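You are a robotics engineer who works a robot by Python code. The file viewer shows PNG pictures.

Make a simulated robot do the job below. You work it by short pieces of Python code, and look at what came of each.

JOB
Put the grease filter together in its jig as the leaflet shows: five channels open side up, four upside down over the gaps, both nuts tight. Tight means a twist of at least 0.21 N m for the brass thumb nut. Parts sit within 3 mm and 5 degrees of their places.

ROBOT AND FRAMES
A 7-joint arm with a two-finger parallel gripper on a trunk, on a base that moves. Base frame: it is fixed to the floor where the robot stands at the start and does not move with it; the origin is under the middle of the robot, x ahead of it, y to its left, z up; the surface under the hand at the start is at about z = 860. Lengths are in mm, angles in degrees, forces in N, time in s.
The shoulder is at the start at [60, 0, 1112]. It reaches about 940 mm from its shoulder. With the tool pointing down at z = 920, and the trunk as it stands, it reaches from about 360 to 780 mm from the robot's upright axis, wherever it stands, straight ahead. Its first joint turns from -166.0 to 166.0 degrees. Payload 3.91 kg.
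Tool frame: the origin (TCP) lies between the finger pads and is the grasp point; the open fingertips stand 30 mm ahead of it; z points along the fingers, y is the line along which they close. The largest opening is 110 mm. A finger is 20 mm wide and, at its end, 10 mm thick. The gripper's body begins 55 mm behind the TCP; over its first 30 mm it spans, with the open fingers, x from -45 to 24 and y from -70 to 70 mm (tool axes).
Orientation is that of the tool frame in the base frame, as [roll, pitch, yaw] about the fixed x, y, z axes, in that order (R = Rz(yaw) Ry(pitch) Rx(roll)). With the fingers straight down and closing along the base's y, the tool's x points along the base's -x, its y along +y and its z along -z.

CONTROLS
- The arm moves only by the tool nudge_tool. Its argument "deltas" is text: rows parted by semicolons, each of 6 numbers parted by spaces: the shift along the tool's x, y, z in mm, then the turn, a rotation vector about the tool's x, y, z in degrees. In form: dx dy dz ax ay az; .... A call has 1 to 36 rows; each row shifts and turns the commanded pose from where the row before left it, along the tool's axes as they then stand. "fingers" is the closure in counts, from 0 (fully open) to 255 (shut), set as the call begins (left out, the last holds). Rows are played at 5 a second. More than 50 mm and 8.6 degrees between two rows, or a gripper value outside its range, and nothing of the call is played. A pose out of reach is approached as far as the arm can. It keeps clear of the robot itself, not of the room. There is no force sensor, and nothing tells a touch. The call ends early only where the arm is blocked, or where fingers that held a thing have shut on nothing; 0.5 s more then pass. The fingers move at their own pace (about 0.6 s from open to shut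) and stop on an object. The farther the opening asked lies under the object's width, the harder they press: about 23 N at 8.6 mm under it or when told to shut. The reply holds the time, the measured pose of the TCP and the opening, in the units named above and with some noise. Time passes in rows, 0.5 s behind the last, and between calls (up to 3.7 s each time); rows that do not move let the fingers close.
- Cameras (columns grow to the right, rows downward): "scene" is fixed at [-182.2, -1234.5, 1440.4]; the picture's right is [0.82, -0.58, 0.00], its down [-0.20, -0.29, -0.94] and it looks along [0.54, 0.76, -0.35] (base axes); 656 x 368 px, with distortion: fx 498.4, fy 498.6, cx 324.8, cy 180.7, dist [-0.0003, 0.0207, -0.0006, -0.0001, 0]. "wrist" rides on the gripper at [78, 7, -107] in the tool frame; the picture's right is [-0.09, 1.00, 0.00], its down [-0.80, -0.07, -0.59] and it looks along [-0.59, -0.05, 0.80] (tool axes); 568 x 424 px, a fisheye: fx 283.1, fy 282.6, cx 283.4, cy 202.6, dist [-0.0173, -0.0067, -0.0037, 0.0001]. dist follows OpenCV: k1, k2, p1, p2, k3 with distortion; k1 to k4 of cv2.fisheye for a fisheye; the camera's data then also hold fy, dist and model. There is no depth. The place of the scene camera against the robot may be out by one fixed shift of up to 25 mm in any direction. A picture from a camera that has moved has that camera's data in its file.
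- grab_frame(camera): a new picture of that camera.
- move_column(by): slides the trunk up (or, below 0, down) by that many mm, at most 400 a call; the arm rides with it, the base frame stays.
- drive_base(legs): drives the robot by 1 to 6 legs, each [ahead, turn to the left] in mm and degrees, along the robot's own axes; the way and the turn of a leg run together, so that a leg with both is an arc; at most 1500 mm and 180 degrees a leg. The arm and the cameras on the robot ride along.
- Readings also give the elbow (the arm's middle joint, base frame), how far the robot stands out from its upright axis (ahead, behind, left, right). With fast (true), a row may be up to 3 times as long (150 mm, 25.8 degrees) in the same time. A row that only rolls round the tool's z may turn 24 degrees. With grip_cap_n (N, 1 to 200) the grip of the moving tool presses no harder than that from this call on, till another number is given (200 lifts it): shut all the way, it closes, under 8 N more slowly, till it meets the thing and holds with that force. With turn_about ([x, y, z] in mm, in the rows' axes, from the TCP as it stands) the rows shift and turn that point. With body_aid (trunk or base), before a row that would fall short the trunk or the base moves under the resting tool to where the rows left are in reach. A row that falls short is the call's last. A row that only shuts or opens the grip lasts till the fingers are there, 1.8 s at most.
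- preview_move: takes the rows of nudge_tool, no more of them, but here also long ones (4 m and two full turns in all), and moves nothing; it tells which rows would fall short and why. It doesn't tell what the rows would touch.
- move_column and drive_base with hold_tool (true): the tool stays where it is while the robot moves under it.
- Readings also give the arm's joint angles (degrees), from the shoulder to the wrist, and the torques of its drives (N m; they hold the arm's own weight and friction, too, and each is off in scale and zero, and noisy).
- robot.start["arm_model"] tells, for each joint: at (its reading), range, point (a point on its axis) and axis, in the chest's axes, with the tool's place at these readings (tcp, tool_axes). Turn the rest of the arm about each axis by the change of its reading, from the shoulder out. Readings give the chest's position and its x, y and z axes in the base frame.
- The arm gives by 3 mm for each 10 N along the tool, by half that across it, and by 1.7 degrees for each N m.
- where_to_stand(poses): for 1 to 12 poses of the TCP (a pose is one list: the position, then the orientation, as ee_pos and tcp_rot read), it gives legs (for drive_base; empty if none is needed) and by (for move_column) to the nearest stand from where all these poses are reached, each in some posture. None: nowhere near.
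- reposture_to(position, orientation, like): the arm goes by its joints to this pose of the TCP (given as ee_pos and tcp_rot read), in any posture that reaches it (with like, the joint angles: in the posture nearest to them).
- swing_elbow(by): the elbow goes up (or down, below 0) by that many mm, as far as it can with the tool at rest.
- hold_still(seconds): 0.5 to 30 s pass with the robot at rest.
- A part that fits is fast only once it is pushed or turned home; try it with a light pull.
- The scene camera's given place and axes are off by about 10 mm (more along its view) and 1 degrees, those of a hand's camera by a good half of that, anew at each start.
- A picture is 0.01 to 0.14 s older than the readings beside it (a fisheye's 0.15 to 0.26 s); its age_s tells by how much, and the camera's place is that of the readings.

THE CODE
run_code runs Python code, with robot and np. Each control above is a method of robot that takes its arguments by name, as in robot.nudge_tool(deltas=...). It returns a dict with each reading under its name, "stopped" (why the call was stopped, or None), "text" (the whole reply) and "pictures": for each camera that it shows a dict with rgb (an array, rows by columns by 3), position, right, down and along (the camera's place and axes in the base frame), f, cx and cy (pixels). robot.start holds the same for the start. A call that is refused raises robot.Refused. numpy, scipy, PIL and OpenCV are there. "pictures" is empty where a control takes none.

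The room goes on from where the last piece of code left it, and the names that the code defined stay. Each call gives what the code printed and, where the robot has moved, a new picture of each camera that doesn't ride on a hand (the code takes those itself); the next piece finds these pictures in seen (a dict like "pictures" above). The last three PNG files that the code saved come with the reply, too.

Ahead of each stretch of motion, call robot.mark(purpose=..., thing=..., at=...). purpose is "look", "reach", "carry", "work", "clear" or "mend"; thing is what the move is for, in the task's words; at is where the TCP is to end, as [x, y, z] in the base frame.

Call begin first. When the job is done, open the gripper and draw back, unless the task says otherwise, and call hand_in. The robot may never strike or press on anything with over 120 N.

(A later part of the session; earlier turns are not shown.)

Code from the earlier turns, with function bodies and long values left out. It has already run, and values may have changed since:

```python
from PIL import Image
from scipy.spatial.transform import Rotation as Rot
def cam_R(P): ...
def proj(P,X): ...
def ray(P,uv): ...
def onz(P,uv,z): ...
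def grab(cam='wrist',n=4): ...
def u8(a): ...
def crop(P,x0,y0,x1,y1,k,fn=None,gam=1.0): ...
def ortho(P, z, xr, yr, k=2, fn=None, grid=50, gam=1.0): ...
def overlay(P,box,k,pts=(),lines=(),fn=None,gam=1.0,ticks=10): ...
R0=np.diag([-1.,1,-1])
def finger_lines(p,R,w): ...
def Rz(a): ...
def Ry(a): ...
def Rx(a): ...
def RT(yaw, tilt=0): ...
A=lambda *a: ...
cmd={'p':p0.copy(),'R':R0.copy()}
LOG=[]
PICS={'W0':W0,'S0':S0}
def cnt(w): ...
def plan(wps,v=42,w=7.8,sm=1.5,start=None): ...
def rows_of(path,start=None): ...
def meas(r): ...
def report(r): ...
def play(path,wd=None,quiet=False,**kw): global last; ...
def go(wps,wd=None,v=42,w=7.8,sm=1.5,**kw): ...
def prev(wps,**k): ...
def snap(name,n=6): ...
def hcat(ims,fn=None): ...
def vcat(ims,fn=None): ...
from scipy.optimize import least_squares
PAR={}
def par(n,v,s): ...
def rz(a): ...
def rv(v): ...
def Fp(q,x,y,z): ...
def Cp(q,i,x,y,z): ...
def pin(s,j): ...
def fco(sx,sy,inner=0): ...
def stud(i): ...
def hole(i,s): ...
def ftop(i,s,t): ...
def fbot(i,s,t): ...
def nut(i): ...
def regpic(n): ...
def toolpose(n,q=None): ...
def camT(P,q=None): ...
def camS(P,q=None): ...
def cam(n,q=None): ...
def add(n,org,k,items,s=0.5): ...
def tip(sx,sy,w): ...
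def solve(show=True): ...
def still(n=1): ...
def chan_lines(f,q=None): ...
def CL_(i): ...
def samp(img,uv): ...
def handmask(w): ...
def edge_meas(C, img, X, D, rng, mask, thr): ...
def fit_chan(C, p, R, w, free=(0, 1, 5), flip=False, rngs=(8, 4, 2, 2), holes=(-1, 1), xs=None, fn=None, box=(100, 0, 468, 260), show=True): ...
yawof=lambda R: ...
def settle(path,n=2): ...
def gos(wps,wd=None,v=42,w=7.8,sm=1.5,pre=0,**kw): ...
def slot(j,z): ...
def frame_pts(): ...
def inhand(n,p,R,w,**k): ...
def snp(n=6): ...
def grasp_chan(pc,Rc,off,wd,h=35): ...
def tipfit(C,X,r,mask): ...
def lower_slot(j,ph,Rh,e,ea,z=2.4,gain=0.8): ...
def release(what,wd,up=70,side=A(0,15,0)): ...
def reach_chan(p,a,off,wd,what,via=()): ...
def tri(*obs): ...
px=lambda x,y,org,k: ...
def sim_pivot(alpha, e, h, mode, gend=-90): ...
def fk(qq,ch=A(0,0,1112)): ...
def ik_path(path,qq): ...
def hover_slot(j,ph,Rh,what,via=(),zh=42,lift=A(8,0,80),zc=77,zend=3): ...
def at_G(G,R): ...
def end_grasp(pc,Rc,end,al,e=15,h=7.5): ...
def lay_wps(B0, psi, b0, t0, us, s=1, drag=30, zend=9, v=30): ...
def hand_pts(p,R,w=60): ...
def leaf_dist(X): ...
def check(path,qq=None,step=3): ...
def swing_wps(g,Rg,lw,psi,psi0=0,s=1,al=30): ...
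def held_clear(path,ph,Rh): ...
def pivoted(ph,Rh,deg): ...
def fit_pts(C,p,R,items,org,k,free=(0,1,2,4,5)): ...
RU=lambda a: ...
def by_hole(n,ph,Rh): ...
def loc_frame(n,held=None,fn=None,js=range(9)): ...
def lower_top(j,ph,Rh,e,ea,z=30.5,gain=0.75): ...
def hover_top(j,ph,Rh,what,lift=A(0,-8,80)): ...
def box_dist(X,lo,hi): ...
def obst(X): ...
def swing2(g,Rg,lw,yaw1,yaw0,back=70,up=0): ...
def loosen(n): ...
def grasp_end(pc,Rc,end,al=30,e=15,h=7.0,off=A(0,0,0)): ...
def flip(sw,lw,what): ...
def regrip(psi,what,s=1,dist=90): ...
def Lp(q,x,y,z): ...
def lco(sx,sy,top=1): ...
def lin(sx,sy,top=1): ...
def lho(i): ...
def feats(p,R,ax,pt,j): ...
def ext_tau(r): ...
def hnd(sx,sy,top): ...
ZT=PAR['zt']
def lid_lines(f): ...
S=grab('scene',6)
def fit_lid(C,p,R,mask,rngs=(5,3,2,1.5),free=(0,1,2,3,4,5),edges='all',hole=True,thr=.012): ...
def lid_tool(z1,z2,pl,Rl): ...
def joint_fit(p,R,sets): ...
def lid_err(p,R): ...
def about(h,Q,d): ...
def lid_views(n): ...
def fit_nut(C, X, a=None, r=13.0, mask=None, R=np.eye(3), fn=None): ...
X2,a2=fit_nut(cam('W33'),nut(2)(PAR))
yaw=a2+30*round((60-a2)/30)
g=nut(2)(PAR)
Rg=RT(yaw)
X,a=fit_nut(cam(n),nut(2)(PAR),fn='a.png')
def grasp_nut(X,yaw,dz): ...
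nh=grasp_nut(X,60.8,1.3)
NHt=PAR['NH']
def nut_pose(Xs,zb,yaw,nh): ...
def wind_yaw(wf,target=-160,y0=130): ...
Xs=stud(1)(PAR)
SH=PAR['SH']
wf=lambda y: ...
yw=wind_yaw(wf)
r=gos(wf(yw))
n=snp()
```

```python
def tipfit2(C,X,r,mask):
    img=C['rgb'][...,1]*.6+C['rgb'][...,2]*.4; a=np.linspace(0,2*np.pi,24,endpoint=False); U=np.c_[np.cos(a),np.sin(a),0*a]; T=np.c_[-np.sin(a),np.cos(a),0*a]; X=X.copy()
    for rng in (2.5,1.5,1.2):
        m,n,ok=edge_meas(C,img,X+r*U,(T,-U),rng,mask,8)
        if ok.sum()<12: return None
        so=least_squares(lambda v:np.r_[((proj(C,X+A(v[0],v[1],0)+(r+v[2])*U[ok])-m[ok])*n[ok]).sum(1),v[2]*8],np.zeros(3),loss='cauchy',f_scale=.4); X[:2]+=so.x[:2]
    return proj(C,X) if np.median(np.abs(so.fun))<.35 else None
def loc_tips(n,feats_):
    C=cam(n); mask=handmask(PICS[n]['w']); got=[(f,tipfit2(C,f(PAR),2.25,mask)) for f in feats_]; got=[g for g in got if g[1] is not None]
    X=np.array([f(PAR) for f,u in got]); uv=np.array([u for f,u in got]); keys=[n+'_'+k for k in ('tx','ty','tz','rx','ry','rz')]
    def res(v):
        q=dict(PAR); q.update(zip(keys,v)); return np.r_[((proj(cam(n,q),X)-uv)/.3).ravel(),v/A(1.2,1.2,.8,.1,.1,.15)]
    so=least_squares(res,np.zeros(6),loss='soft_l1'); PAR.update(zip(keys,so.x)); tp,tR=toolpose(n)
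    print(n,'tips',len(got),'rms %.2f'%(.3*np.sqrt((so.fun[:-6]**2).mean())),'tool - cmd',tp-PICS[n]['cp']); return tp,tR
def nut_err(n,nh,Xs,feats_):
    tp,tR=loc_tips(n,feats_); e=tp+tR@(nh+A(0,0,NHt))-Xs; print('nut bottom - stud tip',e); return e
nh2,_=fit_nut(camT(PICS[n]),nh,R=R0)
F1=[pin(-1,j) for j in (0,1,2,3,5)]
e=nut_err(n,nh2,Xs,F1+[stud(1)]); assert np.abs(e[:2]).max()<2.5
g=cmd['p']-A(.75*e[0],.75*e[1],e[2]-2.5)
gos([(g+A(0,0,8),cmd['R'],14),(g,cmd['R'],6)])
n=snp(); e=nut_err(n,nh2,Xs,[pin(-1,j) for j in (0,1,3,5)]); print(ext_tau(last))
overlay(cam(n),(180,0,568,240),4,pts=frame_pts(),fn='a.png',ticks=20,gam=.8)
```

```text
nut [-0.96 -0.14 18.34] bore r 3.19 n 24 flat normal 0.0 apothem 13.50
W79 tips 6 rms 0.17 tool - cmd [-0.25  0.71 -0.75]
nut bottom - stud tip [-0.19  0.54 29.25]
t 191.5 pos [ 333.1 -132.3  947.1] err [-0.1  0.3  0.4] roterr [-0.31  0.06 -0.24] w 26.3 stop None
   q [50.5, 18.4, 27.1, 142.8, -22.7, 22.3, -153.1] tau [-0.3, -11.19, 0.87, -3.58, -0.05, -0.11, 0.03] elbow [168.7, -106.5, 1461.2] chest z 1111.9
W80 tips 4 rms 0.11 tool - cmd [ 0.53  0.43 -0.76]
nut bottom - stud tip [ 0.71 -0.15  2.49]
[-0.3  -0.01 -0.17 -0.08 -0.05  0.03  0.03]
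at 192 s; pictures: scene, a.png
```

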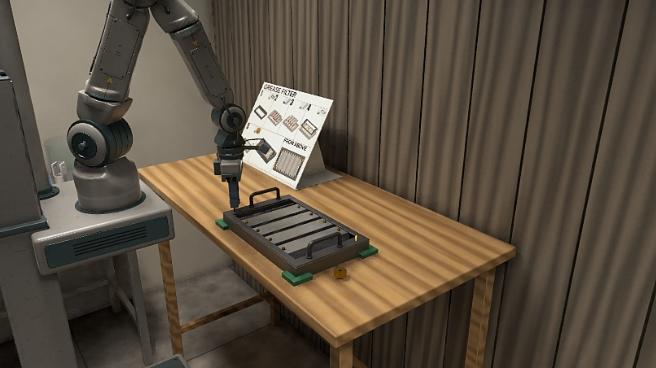

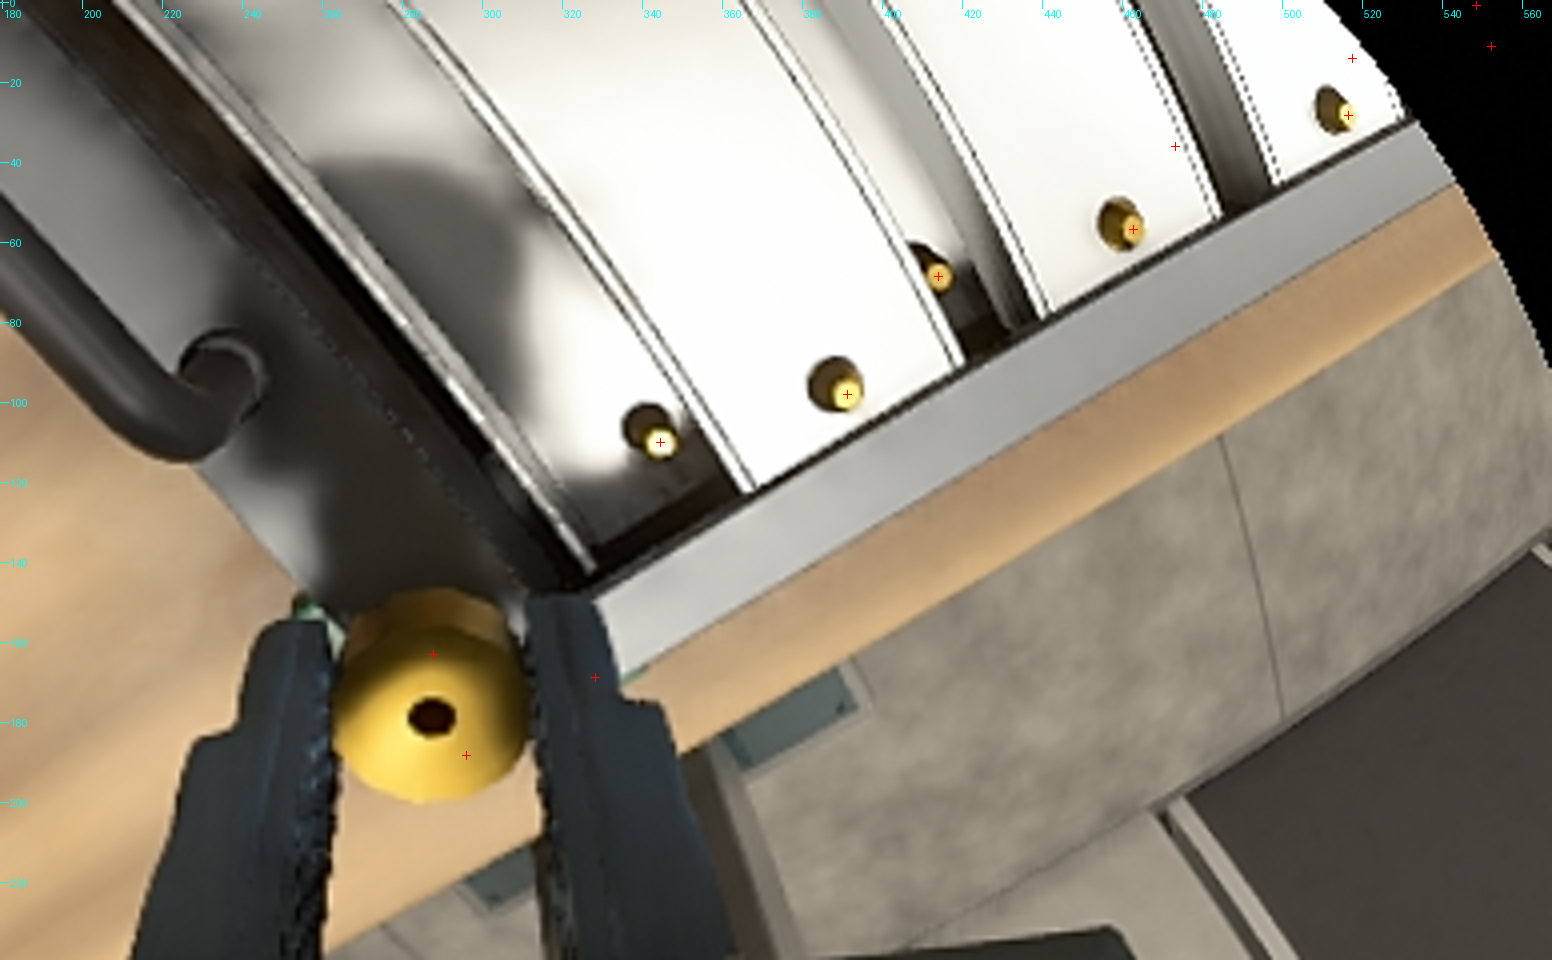

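```python
import inspect
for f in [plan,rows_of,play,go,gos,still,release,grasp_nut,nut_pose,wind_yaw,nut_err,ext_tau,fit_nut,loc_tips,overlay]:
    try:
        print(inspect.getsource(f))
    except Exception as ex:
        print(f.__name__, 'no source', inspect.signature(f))
print(last['text'])
print(cmd)
```

```text
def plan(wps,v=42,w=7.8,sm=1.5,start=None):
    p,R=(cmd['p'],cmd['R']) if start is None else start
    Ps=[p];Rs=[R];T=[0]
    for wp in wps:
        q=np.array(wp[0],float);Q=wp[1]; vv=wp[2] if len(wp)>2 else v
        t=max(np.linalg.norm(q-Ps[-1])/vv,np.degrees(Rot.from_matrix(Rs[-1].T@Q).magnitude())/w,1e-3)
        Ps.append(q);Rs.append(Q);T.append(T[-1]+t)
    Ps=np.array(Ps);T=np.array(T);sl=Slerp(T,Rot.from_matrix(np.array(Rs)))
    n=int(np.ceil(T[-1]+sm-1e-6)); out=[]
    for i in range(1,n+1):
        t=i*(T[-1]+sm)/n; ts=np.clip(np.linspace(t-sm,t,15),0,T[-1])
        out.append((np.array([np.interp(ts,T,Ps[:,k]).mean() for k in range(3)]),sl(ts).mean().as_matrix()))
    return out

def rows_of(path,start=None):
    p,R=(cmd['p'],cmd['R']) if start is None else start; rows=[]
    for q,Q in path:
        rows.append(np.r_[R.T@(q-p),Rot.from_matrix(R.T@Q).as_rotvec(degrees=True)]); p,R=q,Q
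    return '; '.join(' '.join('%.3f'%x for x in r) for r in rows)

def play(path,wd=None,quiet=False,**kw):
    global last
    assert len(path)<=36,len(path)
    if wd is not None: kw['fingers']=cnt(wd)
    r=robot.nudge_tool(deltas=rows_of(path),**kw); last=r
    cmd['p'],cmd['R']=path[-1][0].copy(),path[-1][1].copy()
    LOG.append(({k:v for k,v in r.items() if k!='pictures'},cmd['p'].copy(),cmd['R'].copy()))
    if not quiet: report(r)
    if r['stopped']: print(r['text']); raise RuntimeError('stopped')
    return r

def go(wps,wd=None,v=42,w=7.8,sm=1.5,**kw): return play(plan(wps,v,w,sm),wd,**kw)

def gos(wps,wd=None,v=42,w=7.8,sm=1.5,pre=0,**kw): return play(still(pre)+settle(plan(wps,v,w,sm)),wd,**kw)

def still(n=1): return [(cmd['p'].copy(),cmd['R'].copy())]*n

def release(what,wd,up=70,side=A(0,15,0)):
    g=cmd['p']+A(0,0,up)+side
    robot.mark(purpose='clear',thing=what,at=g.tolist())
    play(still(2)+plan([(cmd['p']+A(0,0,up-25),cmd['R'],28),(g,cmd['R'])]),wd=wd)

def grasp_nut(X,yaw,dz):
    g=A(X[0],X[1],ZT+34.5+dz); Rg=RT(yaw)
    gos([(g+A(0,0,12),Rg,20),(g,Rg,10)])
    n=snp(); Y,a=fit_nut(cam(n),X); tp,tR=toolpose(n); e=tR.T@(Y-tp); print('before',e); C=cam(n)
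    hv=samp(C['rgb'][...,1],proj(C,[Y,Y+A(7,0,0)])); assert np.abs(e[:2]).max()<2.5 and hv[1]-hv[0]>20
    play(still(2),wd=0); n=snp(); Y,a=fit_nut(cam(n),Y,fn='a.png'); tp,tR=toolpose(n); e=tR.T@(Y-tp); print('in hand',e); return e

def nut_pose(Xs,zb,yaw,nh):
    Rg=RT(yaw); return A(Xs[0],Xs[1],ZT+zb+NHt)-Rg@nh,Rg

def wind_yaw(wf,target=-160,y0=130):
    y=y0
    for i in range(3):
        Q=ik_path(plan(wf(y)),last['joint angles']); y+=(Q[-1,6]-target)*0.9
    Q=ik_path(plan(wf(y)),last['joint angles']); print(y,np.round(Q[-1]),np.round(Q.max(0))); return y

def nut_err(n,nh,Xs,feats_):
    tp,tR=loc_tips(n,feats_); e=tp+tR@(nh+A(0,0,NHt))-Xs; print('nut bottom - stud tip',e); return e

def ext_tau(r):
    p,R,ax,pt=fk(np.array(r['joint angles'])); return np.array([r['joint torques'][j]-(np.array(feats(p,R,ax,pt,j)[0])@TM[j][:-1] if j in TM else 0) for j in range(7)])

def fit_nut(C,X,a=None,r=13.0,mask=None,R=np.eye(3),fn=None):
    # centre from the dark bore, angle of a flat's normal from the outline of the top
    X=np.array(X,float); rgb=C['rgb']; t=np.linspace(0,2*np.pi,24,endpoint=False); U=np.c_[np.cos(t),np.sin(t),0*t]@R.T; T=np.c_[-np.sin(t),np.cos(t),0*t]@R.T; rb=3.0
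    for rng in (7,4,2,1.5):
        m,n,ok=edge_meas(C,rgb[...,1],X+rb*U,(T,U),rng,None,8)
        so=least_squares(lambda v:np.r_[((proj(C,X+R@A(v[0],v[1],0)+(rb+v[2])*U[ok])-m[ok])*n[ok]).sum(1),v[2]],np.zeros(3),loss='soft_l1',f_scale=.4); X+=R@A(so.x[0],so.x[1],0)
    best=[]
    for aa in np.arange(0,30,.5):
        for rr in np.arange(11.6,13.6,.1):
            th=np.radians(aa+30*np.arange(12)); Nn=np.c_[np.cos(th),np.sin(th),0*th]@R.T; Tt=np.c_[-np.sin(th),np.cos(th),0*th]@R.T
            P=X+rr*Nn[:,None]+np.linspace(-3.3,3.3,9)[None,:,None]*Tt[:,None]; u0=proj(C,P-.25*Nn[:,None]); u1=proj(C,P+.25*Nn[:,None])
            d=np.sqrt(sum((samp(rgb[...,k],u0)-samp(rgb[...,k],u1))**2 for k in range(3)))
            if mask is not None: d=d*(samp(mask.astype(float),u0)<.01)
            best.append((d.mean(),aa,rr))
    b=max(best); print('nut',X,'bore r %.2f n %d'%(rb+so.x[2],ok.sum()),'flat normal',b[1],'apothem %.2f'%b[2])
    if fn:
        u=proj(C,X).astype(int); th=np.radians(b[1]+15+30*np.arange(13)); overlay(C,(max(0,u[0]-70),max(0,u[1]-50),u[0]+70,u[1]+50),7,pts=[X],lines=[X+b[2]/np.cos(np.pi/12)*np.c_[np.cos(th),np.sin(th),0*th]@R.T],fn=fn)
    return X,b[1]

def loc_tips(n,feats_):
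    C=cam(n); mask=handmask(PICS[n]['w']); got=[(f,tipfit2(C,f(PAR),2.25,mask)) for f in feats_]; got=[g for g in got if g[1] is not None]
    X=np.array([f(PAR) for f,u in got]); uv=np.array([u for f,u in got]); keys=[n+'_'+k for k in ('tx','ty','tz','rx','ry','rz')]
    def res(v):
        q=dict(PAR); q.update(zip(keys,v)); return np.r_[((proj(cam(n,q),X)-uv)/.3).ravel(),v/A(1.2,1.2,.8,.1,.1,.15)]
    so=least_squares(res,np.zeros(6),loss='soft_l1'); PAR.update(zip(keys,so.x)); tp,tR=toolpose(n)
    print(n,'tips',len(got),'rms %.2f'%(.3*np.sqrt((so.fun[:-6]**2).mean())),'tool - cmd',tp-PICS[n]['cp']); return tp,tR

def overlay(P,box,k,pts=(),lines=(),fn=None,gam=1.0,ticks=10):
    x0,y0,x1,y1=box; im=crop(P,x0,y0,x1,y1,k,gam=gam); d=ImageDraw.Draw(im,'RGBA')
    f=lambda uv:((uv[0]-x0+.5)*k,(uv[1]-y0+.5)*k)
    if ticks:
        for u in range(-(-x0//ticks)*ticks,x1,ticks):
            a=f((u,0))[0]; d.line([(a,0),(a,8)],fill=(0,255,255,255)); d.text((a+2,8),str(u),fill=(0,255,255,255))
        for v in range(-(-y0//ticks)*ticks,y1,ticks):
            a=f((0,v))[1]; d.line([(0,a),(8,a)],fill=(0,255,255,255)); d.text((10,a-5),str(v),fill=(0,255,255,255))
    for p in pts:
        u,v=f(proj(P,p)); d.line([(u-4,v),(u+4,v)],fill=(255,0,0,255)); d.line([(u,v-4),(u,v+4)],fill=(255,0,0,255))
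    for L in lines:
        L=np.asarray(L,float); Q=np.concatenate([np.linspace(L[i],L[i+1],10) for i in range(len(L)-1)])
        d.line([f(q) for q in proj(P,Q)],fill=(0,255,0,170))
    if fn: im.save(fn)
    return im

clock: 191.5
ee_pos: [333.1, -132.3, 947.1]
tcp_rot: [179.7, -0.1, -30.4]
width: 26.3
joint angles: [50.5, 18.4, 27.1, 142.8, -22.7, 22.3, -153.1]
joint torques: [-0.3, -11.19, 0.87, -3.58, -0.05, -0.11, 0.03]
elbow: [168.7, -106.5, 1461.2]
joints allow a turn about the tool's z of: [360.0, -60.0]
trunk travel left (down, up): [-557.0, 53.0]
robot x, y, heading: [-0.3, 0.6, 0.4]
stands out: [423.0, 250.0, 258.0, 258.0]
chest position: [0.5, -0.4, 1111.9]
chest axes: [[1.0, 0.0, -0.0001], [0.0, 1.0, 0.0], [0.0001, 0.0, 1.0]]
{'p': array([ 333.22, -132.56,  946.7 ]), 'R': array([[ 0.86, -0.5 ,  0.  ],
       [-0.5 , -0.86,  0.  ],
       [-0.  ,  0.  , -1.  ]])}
at 192 s; pictures: none, as the robot has not moved
```

```python
n=snp(); Image.fromarray(PICS[n]['rgb']).resize((1136,848),Image.LANCZOS).save('a.png')
S=grab('scene',3); overlay(camS(S),(185,130,385,295),6,pts=[stud(1)(PAR),stud(2)(PAR)],fn='b.png')
print(Xs,nh2,e,yw,ZT,NHt)
```

```text
Traceback (most recent call last):
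  File "code66", line 1, in <module>
    n=snp(); Image.fromarray(PICS[n]['rgb']).resize((1136,848),Image.LANCZOS).save('a.png')
             ~~~~~~~~~~~~~~~^^^^^^^^^^^^^^^^
TypeError: Cannot handle this data type: (1, 1, 3), <f4
at 192 s; pictures: none, as the robot has not moved
```

```python
Image.fromarray(np.clip(PICS[n]['rgb'],0,255).astype('uint8')).resize((1136,848),Image.LANCZOS).save('a.png')
S=grab('scene',3); overlay(camS(S),(185,130,385,295),6,pts=[stud(1)(PAR),stud(2)(PAR)],fn='b.png')
print(Xs,nh2,e,yw,ZT,NHt)
```

```text
[ 332.26 -131.46  909.06] [-0.96 -0.14 18.34] [ 0.71 -0.15  2.49] 149.8403146422848 859.5426674379329 16.050177718590295
at 192 s; pictures: a.png, b.png
```

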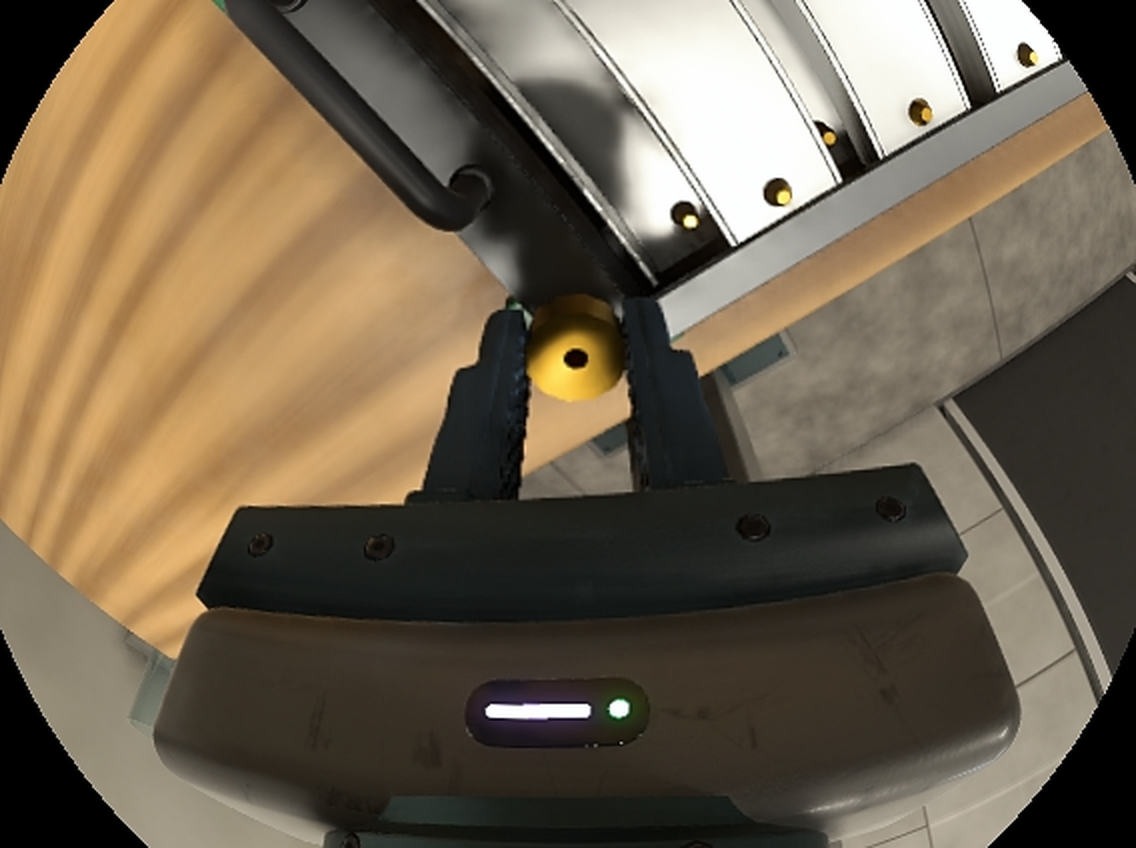

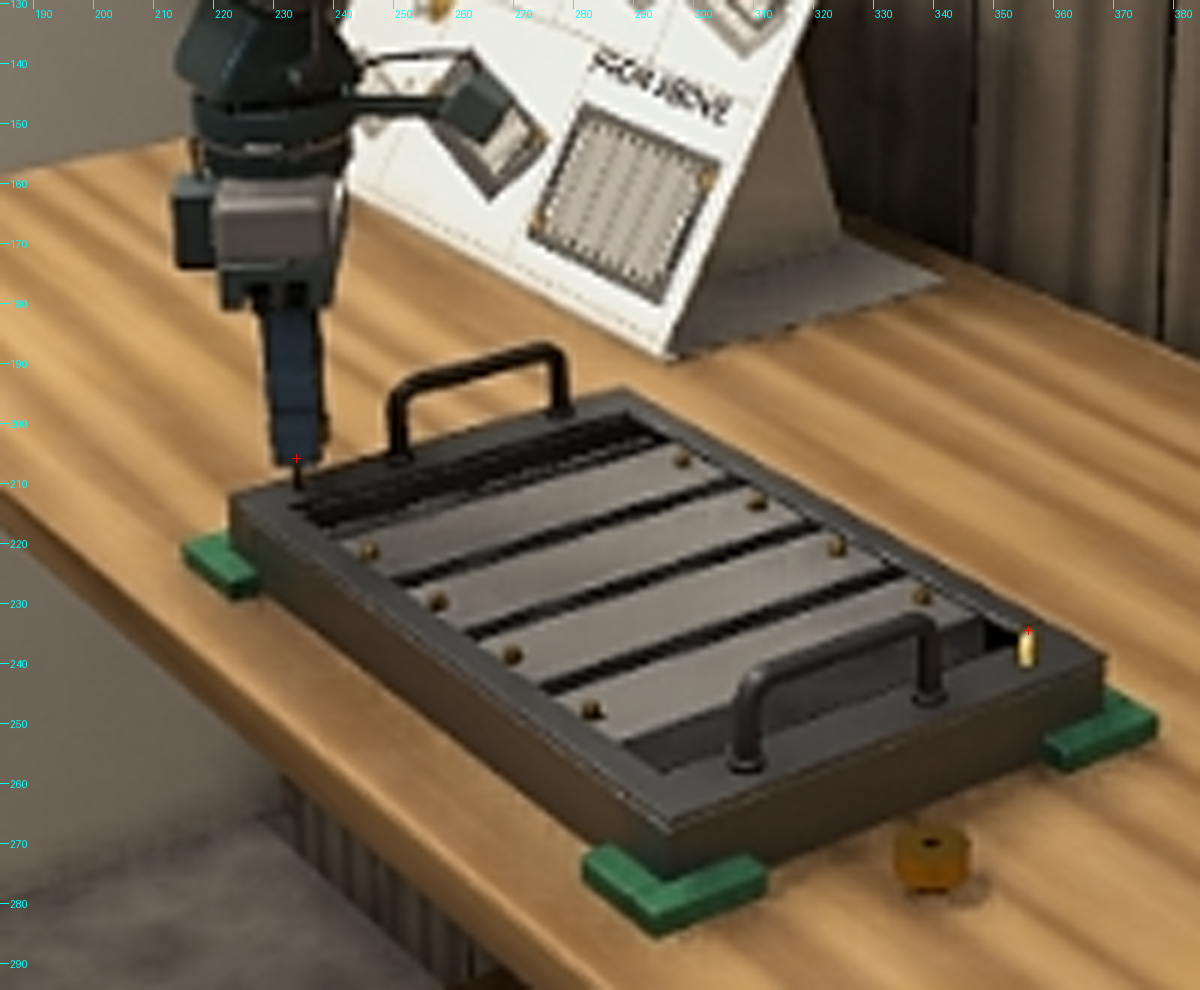

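```python
fe1=[pin(-1,j) for j in range(0,6)]
try:
    print([ (f(PAR)) for f in fe1])
except Exception as ex: print(ex)
p0=cmd['p'].copy(); g=p0+A(-0.6,0.12,-7.5)
robot.mark(purpose='carry',thing='first thumb nut',at=g.tolist())
gos([(p0+A(-0.6,0.12,-1),cmd['R'],3),(g,cmd['R'],3)])
print(ext_tau(last))
n=snp(); C=cam(n)
tp,tR=toolpose(n); Y,a=fit_nut(C,tp+tR@nh2,fn='a.png'); print(tR.T@(Y-tp))
```

```text
[array([ 327.9 , -175.57,  873.75]), array([ 328.32, -204.46,  896.85]), array([ 328.75, -233.35,  873.75]), array([ 329.17, -262.24,  896.85]), array([ 329.59, -291.14,  873.75]), array([ 330.02, -320.03,  896.85])]
t 193.0 pos [ 334.  -133.6  938.3] err [ 1.4 -1.2 -0.9] roterr [ 0.01  0.22 -0.34] w 26.3 stop None
   q [49.4, 19.6, 25.7, 142.9, -24.2, 21.1, -151.9] tau [0.63, -12.26, 0.64, -4.65, -0.04, -0.28, -0.02] elbow [174.0, -114.9, 1457.5] chest z 1111.9
[ 0.63 -0.75 -0.42 -1.31 -0.04 -0.14 -0.02]
nut [ 332.11 -132.09  920.64] bore r 3.18 n 24 flat normal 0.0 apothem 13.50
[-0.96 -0.14 18.34]
at 193 s; pictures: scene, a.png
```

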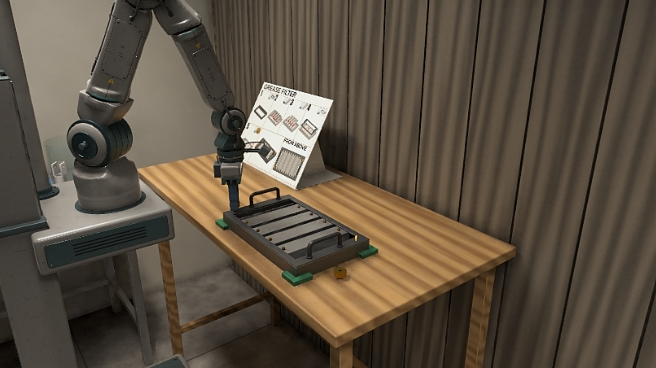

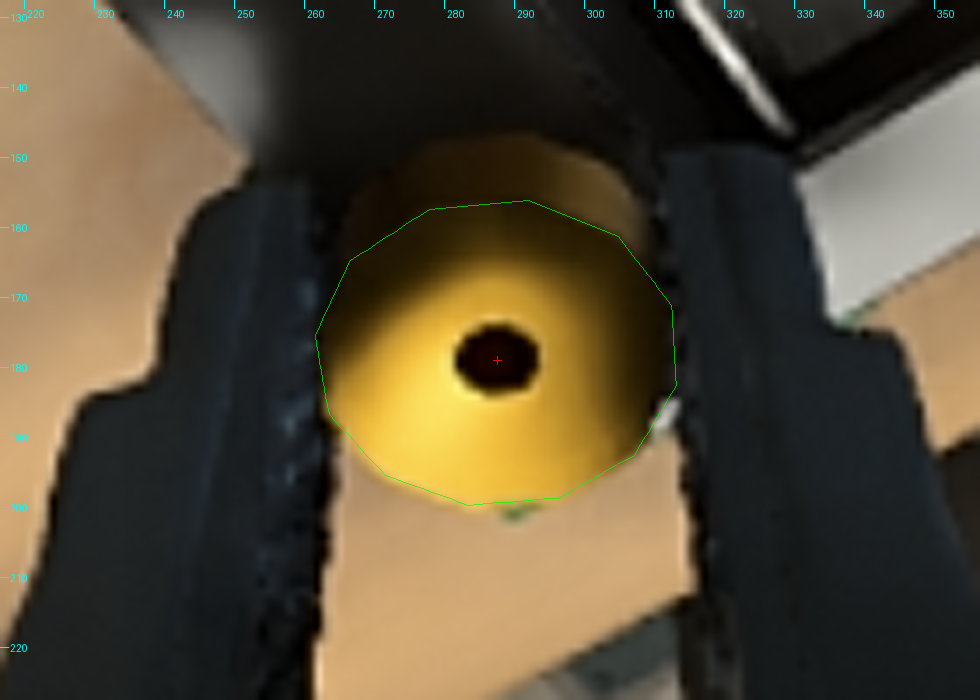

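```python
e=nut_err(n,nh2,Xs,fe1)
def wrench(r):
    p,R,ax,pt=fk(np.array(r['joint angles'])); t=ext_tau(r)
    J=np.array([np.cross(ax[j],(p+R@A(0,0,30)-pt[j]))/1000 for j in range(7)])
    w=A(1/.5,1/.6,1/.4,1/.5,1/.08,1/.12,1/.05)
    return np.linalg.lstsq(J*w[:,None],-t*w,rcond=None)[0]
print(wrench(last))
S=grab('scene',3); overlay(camS(S),(205,180,265,235),16,pts=[stud(1)(PAR)],fn='b.png',gam=.7)
```

```text
W82 tips 5 rms 0.13 tool - cmd [ 0.3  -0.08 -0.28]
nut bottom - stud tip [-0.17 -0.45 -4.53]
[-0.61  1.39 -2.29]
at 193 s; pictures: b.png
```

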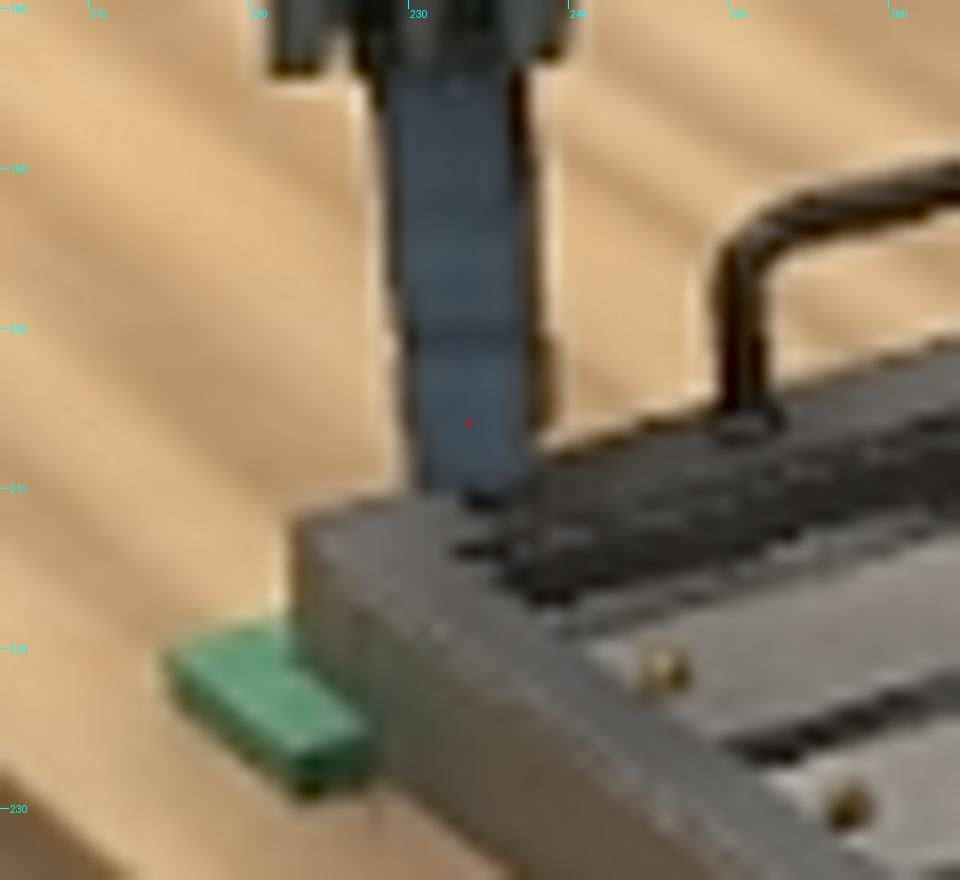

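```python
p0=cmd['p'].copy(); g=p0+A(0,0.2,-6)
robot.mark(purpose='carry',thing='first thumb nut',at=g.tolist())
gos([(g,cmd['R'],3)])
print(ext_tau(last),wrench(last))
n=snp(); C=cam(n)
tp,tR=toolpose(n); Y,a=fit_nut(C,tp+tR@nh2,fn='a.png'); print(tR.T@(Y-tp)); e=nut_err(n,nh2,Xs,fe1)
```

```text
t 194.3 pos [ 332.9 -133.2  933.1] err [ 0.3 -1.  -0.1] roterr [-0.14 -0.04 -0.24] w 25.4 stop None
   q [48.3, 20.4, 24.6, 143.1, -25.5, 20.0, -150.6] tau [0.04, -11.26, 0.73, -3.02, -0.03, -0.19, 0.09] elbow [181.6, -110.4, 1455.0] chest z 1112.0
[ 0.04  0.46 -0.33  0.2  -0.03 -0.05  0.09] [-0.16  0.51  2.31]
nut [ 330.93 -131.78  914.9 ] bore r 3.12 n 24 flat normal 24.0 apothem 13.50
[-1.57 -0.17 18.34]
W83 tips 5 rms 0.15 tool - cmd [0.29 0.01 0.65]
nut bottom - stud tip [-0.1  -0.23 -9.61]
at 194 s; pictures: scene, a.png
```

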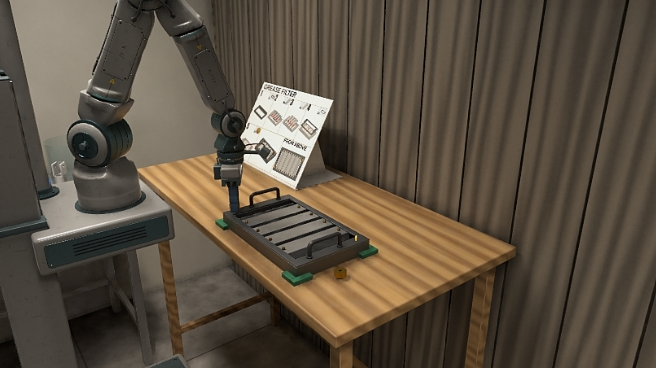

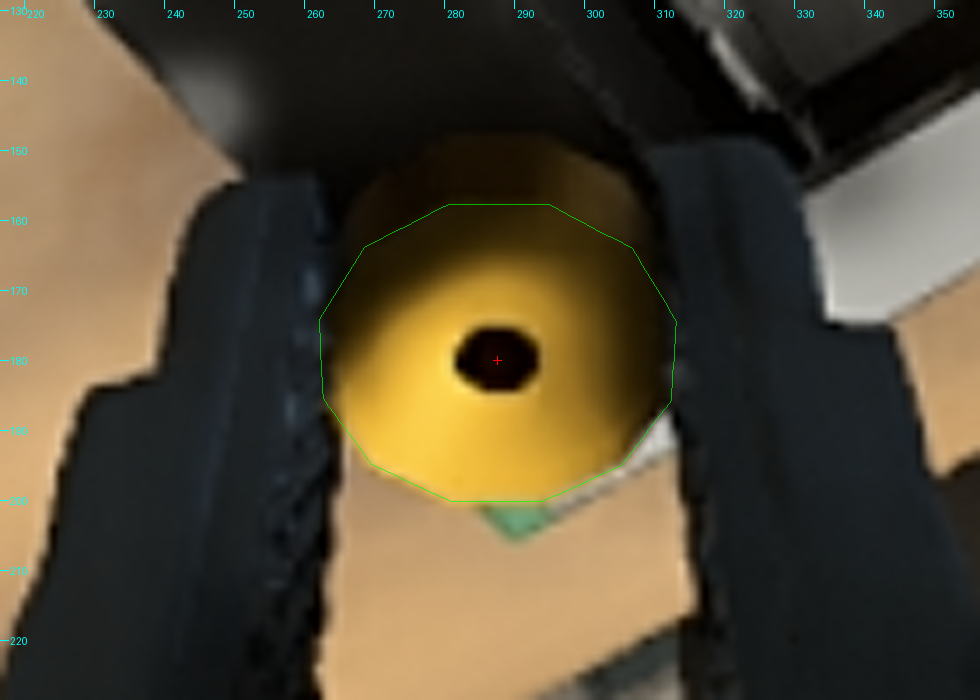

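```python
def turn(deg,dz=0,c=A(0,0,0),step=20,wd=None,pre=0,post=1,**kw):
    # roll about the tool's z through the point c (tool axes); dz is along the tool
    global last
    k=int(np.ceil(abs(deg)/step-1e-9)); a=deg/k
    rows=['0 0 0 0 0 0']*pre+['0 0 %.4f 0 0 %.4f'%(dz/k,a)]*k+['0 0 0 0 0 0']*post
    if wd is not None: kw['fingers']=cnt(wd)
    if np.any(c): kw['turn_about']=[float(c[0]),float(c[1]),0.0]
    r=robot.nudge_tool(deltas='; '.join(rows),**kw); last=r
    c0=A(c[0],c[1],0); R1=cmd['R']@Rot.from_euler('z',deg,degrees=True).as_matrix()
    cmd['p']=cmd['p']+cmd['R']@(c0+A(0,0,dz))-R1@c0; cmd['R']=R1
    LOG.append(({k:v for k,v in r.items() if k!='pictures'},cmd['p'].copy(),cmd['R'].copy())); report(r)
    print('   roll left',r["joints allow a turn about the tool's z of"],'force',wrench(r))
    if r['stopped']: print(r['text']); raise RuntimeError('stopped')
    return r
def nut_look(fn='a.png',z=None):
    global n
    n=snp(); C=cam(n); tp,tR=toolpose(n); Y,a=fit_nut(C,tp+tR@(nh2 if z is None else A(0,0,z)),fn=fn); h=tR.T@(Y-tp); print('in hand',h); return h
def full(n,fn='b.png'): Image.fromarray(np.clip(PICS[n]['rgb'],0,255).astype('uint8')).resize((1136,848),Image.LANCZOS).save(fn)
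robot.mark(purpose='work',thing='first thumb nut',at=(cmd['p']-A(0,0,1.5)).tolist())
turn(150,1.5,A(-1.2,-0.15,0),step=15,post=2)
h=nut_look(); full(n)
```

```text
t 196.8 pos [ 330.7 -131.9  935.1] err [ 0.2 -0.5  3.4] roterr [-0.1  -0.2  -0.04] w 25.4 stop None
   q [12.3, 19.1, -14.8, 143.5, 15.4, 18.3, -40.8] tau [-0.3, -10.0, -0.47, -0.9, -0.11, 0.53, 0.1] elbow [212.6, -43.5, 1458.5] chest z 1111.7
   roll left [270.0, -210.0] force [ 2.47 -0.77  5.83]
nut [ 332.49 -132.21  914.9 ] bore r 3.27 n 19 flat normal 26.5 apothem 13.50
in hand [-1.77 -0.13 18.35]
at 197 s; pictures: scene, a.png, b.png
```

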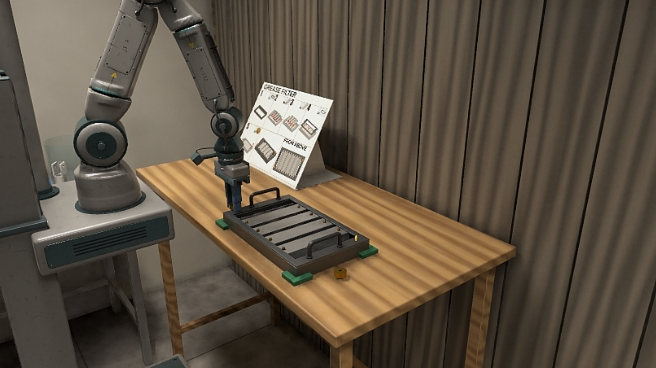

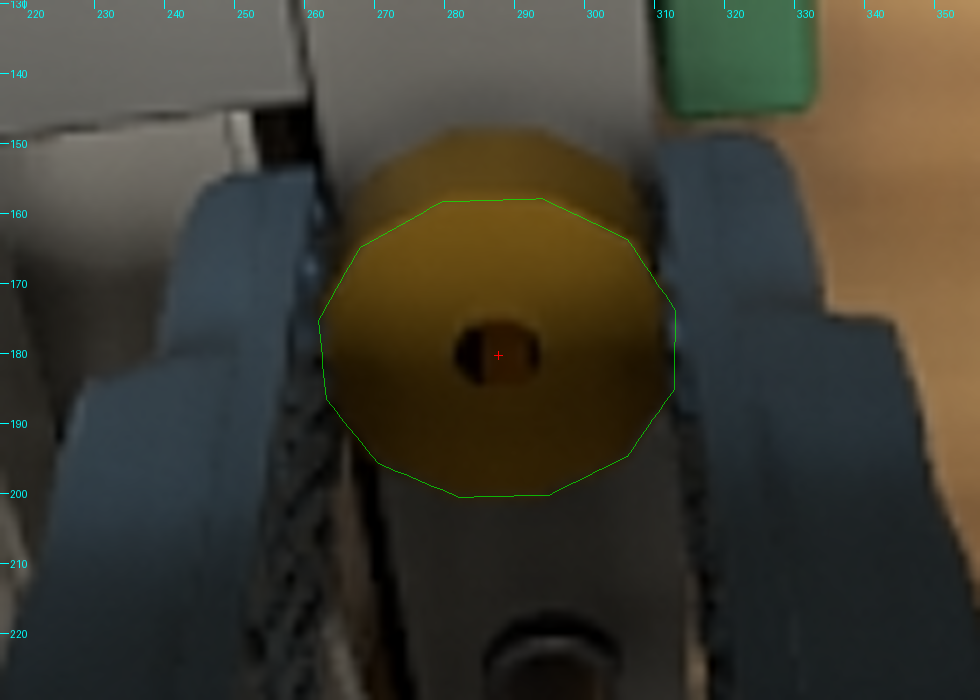

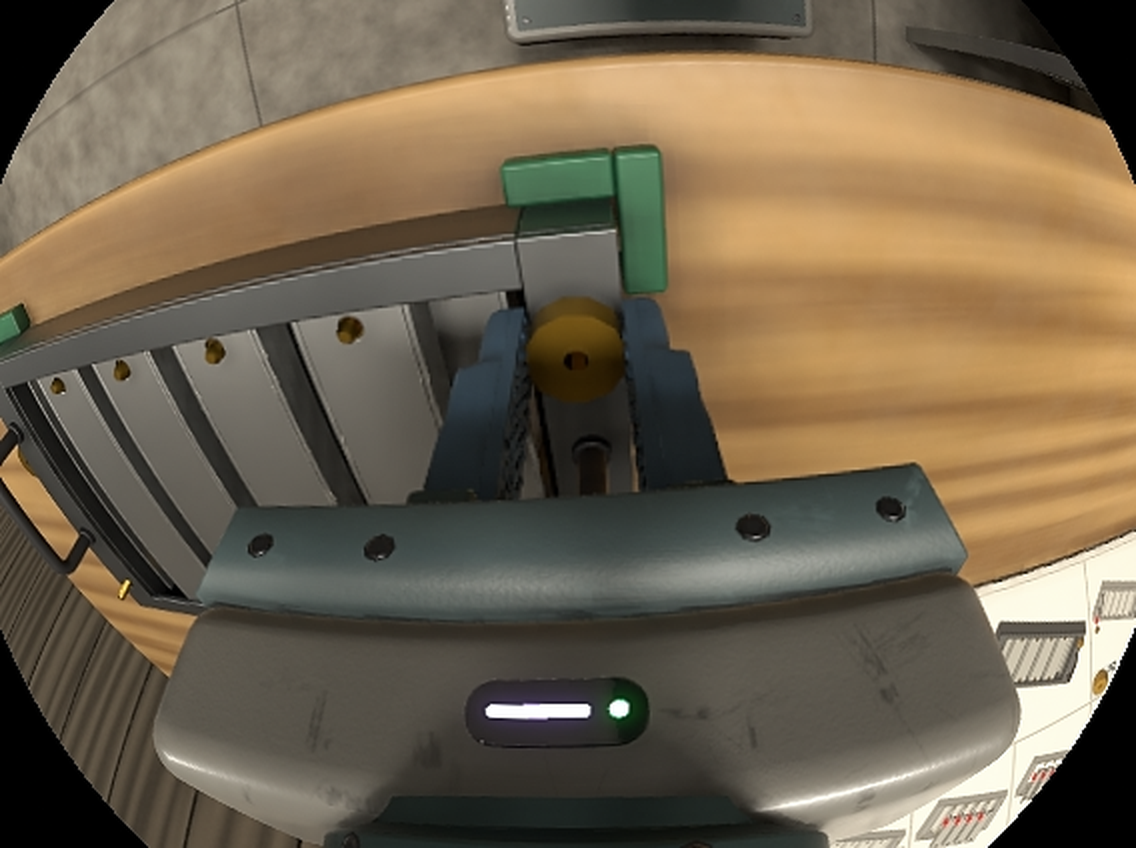

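```python
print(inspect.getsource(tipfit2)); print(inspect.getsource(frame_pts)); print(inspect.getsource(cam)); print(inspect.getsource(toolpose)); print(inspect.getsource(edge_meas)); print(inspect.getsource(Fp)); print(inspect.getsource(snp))
e=nut_err(n,nh2,Xs,[pin(-1,j) for j in (1,3,5,7)]+[stud(2)])
print({k:round(float(v),2) for k,v in PAR.items() if not k.startswith('W')})
overlay(cam(n),(0,40,380,320),3,pts=[f(PAR) for f in [pin(-1,j) for j in (1,3,5,7)]+[stud(2)]],fn='a.png')
```

```text
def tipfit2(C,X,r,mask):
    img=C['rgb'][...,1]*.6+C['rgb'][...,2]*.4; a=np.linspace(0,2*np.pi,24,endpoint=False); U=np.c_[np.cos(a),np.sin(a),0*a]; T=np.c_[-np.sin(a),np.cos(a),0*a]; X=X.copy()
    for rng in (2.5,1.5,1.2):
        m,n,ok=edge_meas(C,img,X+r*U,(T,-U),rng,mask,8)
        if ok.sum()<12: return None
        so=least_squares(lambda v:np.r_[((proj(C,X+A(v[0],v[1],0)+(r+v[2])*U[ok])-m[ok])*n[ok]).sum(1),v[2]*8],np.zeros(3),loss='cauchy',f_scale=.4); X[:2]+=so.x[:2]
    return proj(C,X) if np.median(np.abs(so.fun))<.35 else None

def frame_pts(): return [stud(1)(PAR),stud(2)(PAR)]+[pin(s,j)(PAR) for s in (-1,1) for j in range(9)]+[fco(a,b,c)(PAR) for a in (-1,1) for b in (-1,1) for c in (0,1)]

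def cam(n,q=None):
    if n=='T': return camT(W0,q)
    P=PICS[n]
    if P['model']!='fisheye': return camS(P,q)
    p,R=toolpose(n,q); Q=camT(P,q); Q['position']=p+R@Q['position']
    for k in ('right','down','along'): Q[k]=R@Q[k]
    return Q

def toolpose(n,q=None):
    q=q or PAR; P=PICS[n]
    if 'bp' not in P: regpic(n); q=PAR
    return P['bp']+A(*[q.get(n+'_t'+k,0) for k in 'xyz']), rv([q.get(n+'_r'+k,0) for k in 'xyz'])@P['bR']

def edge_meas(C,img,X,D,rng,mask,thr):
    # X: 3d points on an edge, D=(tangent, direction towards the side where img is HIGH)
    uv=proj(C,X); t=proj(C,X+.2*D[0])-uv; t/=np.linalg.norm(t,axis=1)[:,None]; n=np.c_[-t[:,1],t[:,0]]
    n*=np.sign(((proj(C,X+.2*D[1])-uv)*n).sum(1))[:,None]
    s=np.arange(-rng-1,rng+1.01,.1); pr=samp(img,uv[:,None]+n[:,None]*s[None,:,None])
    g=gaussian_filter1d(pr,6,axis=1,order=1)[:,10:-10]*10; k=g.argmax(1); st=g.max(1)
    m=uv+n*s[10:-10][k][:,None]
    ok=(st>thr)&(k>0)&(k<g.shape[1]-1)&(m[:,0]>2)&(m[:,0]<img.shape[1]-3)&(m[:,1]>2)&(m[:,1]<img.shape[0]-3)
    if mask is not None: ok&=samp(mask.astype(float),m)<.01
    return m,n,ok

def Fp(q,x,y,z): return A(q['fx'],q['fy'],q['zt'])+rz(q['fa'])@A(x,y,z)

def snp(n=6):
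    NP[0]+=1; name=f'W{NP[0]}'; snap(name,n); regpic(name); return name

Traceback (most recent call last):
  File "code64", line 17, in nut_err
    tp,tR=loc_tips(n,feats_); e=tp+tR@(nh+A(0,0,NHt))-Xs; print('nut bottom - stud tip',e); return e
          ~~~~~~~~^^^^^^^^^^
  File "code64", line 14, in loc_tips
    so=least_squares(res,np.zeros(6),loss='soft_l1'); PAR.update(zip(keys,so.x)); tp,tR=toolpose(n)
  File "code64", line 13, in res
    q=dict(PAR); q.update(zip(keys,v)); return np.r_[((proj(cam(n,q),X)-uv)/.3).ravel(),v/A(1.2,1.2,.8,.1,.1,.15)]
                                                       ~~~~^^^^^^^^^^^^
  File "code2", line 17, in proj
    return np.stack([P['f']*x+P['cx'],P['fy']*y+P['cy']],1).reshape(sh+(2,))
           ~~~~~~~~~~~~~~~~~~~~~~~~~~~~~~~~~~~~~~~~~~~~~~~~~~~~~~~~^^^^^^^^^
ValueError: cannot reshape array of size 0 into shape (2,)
at 197 s; pictures: none, as the robot has not moved
```

```python
print({k:round(float(v),2) for k,v in PAR.items() if not k.startswith('W')})
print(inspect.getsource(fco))
overlay(cam(n),(0,40,380,320),4,pts=frame_pts(),fn='a.png',gam=.7,ticks=20)
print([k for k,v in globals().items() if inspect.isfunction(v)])
```

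```text
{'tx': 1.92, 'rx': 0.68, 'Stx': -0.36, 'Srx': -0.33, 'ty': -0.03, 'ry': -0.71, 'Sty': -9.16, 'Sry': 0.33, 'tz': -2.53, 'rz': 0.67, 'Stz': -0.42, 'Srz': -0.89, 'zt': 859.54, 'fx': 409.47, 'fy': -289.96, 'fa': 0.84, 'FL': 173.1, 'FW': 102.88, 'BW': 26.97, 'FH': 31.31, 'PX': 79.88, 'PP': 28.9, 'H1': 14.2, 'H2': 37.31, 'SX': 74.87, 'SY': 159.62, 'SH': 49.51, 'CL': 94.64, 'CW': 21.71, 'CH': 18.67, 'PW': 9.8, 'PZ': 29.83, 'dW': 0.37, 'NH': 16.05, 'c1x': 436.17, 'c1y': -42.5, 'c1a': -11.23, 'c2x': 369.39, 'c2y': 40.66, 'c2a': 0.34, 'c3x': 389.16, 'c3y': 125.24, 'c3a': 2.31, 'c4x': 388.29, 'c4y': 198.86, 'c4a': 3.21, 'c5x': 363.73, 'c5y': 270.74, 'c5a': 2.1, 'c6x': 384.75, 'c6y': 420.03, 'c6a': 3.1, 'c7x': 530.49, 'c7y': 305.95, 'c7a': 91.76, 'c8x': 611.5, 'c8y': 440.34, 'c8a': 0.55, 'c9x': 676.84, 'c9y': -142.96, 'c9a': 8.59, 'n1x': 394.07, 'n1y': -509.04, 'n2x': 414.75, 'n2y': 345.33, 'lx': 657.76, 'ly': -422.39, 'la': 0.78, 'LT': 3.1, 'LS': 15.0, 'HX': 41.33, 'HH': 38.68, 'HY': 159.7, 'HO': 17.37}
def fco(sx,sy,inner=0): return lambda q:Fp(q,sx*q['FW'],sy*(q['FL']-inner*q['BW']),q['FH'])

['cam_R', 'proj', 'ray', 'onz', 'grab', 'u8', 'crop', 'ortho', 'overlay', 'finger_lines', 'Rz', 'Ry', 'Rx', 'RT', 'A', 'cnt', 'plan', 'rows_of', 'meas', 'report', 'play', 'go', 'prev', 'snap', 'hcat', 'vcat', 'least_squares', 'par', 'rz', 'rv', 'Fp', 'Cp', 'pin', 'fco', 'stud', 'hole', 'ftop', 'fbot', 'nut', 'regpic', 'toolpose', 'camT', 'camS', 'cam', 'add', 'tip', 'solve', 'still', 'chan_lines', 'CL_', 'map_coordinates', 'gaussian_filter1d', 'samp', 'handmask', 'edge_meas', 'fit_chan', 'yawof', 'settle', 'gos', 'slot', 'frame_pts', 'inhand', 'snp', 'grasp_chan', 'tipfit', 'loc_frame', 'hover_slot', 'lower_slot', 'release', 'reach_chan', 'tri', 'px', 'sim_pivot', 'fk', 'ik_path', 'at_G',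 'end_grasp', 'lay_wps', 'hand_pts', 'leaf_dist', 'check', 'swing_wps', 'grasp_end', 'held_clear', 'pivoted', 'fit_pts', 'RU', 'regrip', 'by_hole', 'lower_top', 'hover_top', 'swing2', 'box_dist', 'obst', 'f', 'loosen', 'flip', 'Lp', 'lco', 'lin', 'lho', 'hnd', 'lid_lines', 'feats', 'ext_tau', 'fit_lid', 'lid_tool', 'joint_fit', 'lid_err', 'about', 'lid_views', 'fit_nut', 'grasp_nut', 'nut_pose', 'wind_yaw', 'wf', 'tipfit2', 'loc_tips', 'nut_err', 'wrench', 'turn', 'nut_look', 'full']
at 197 s; pictures: a.png
```

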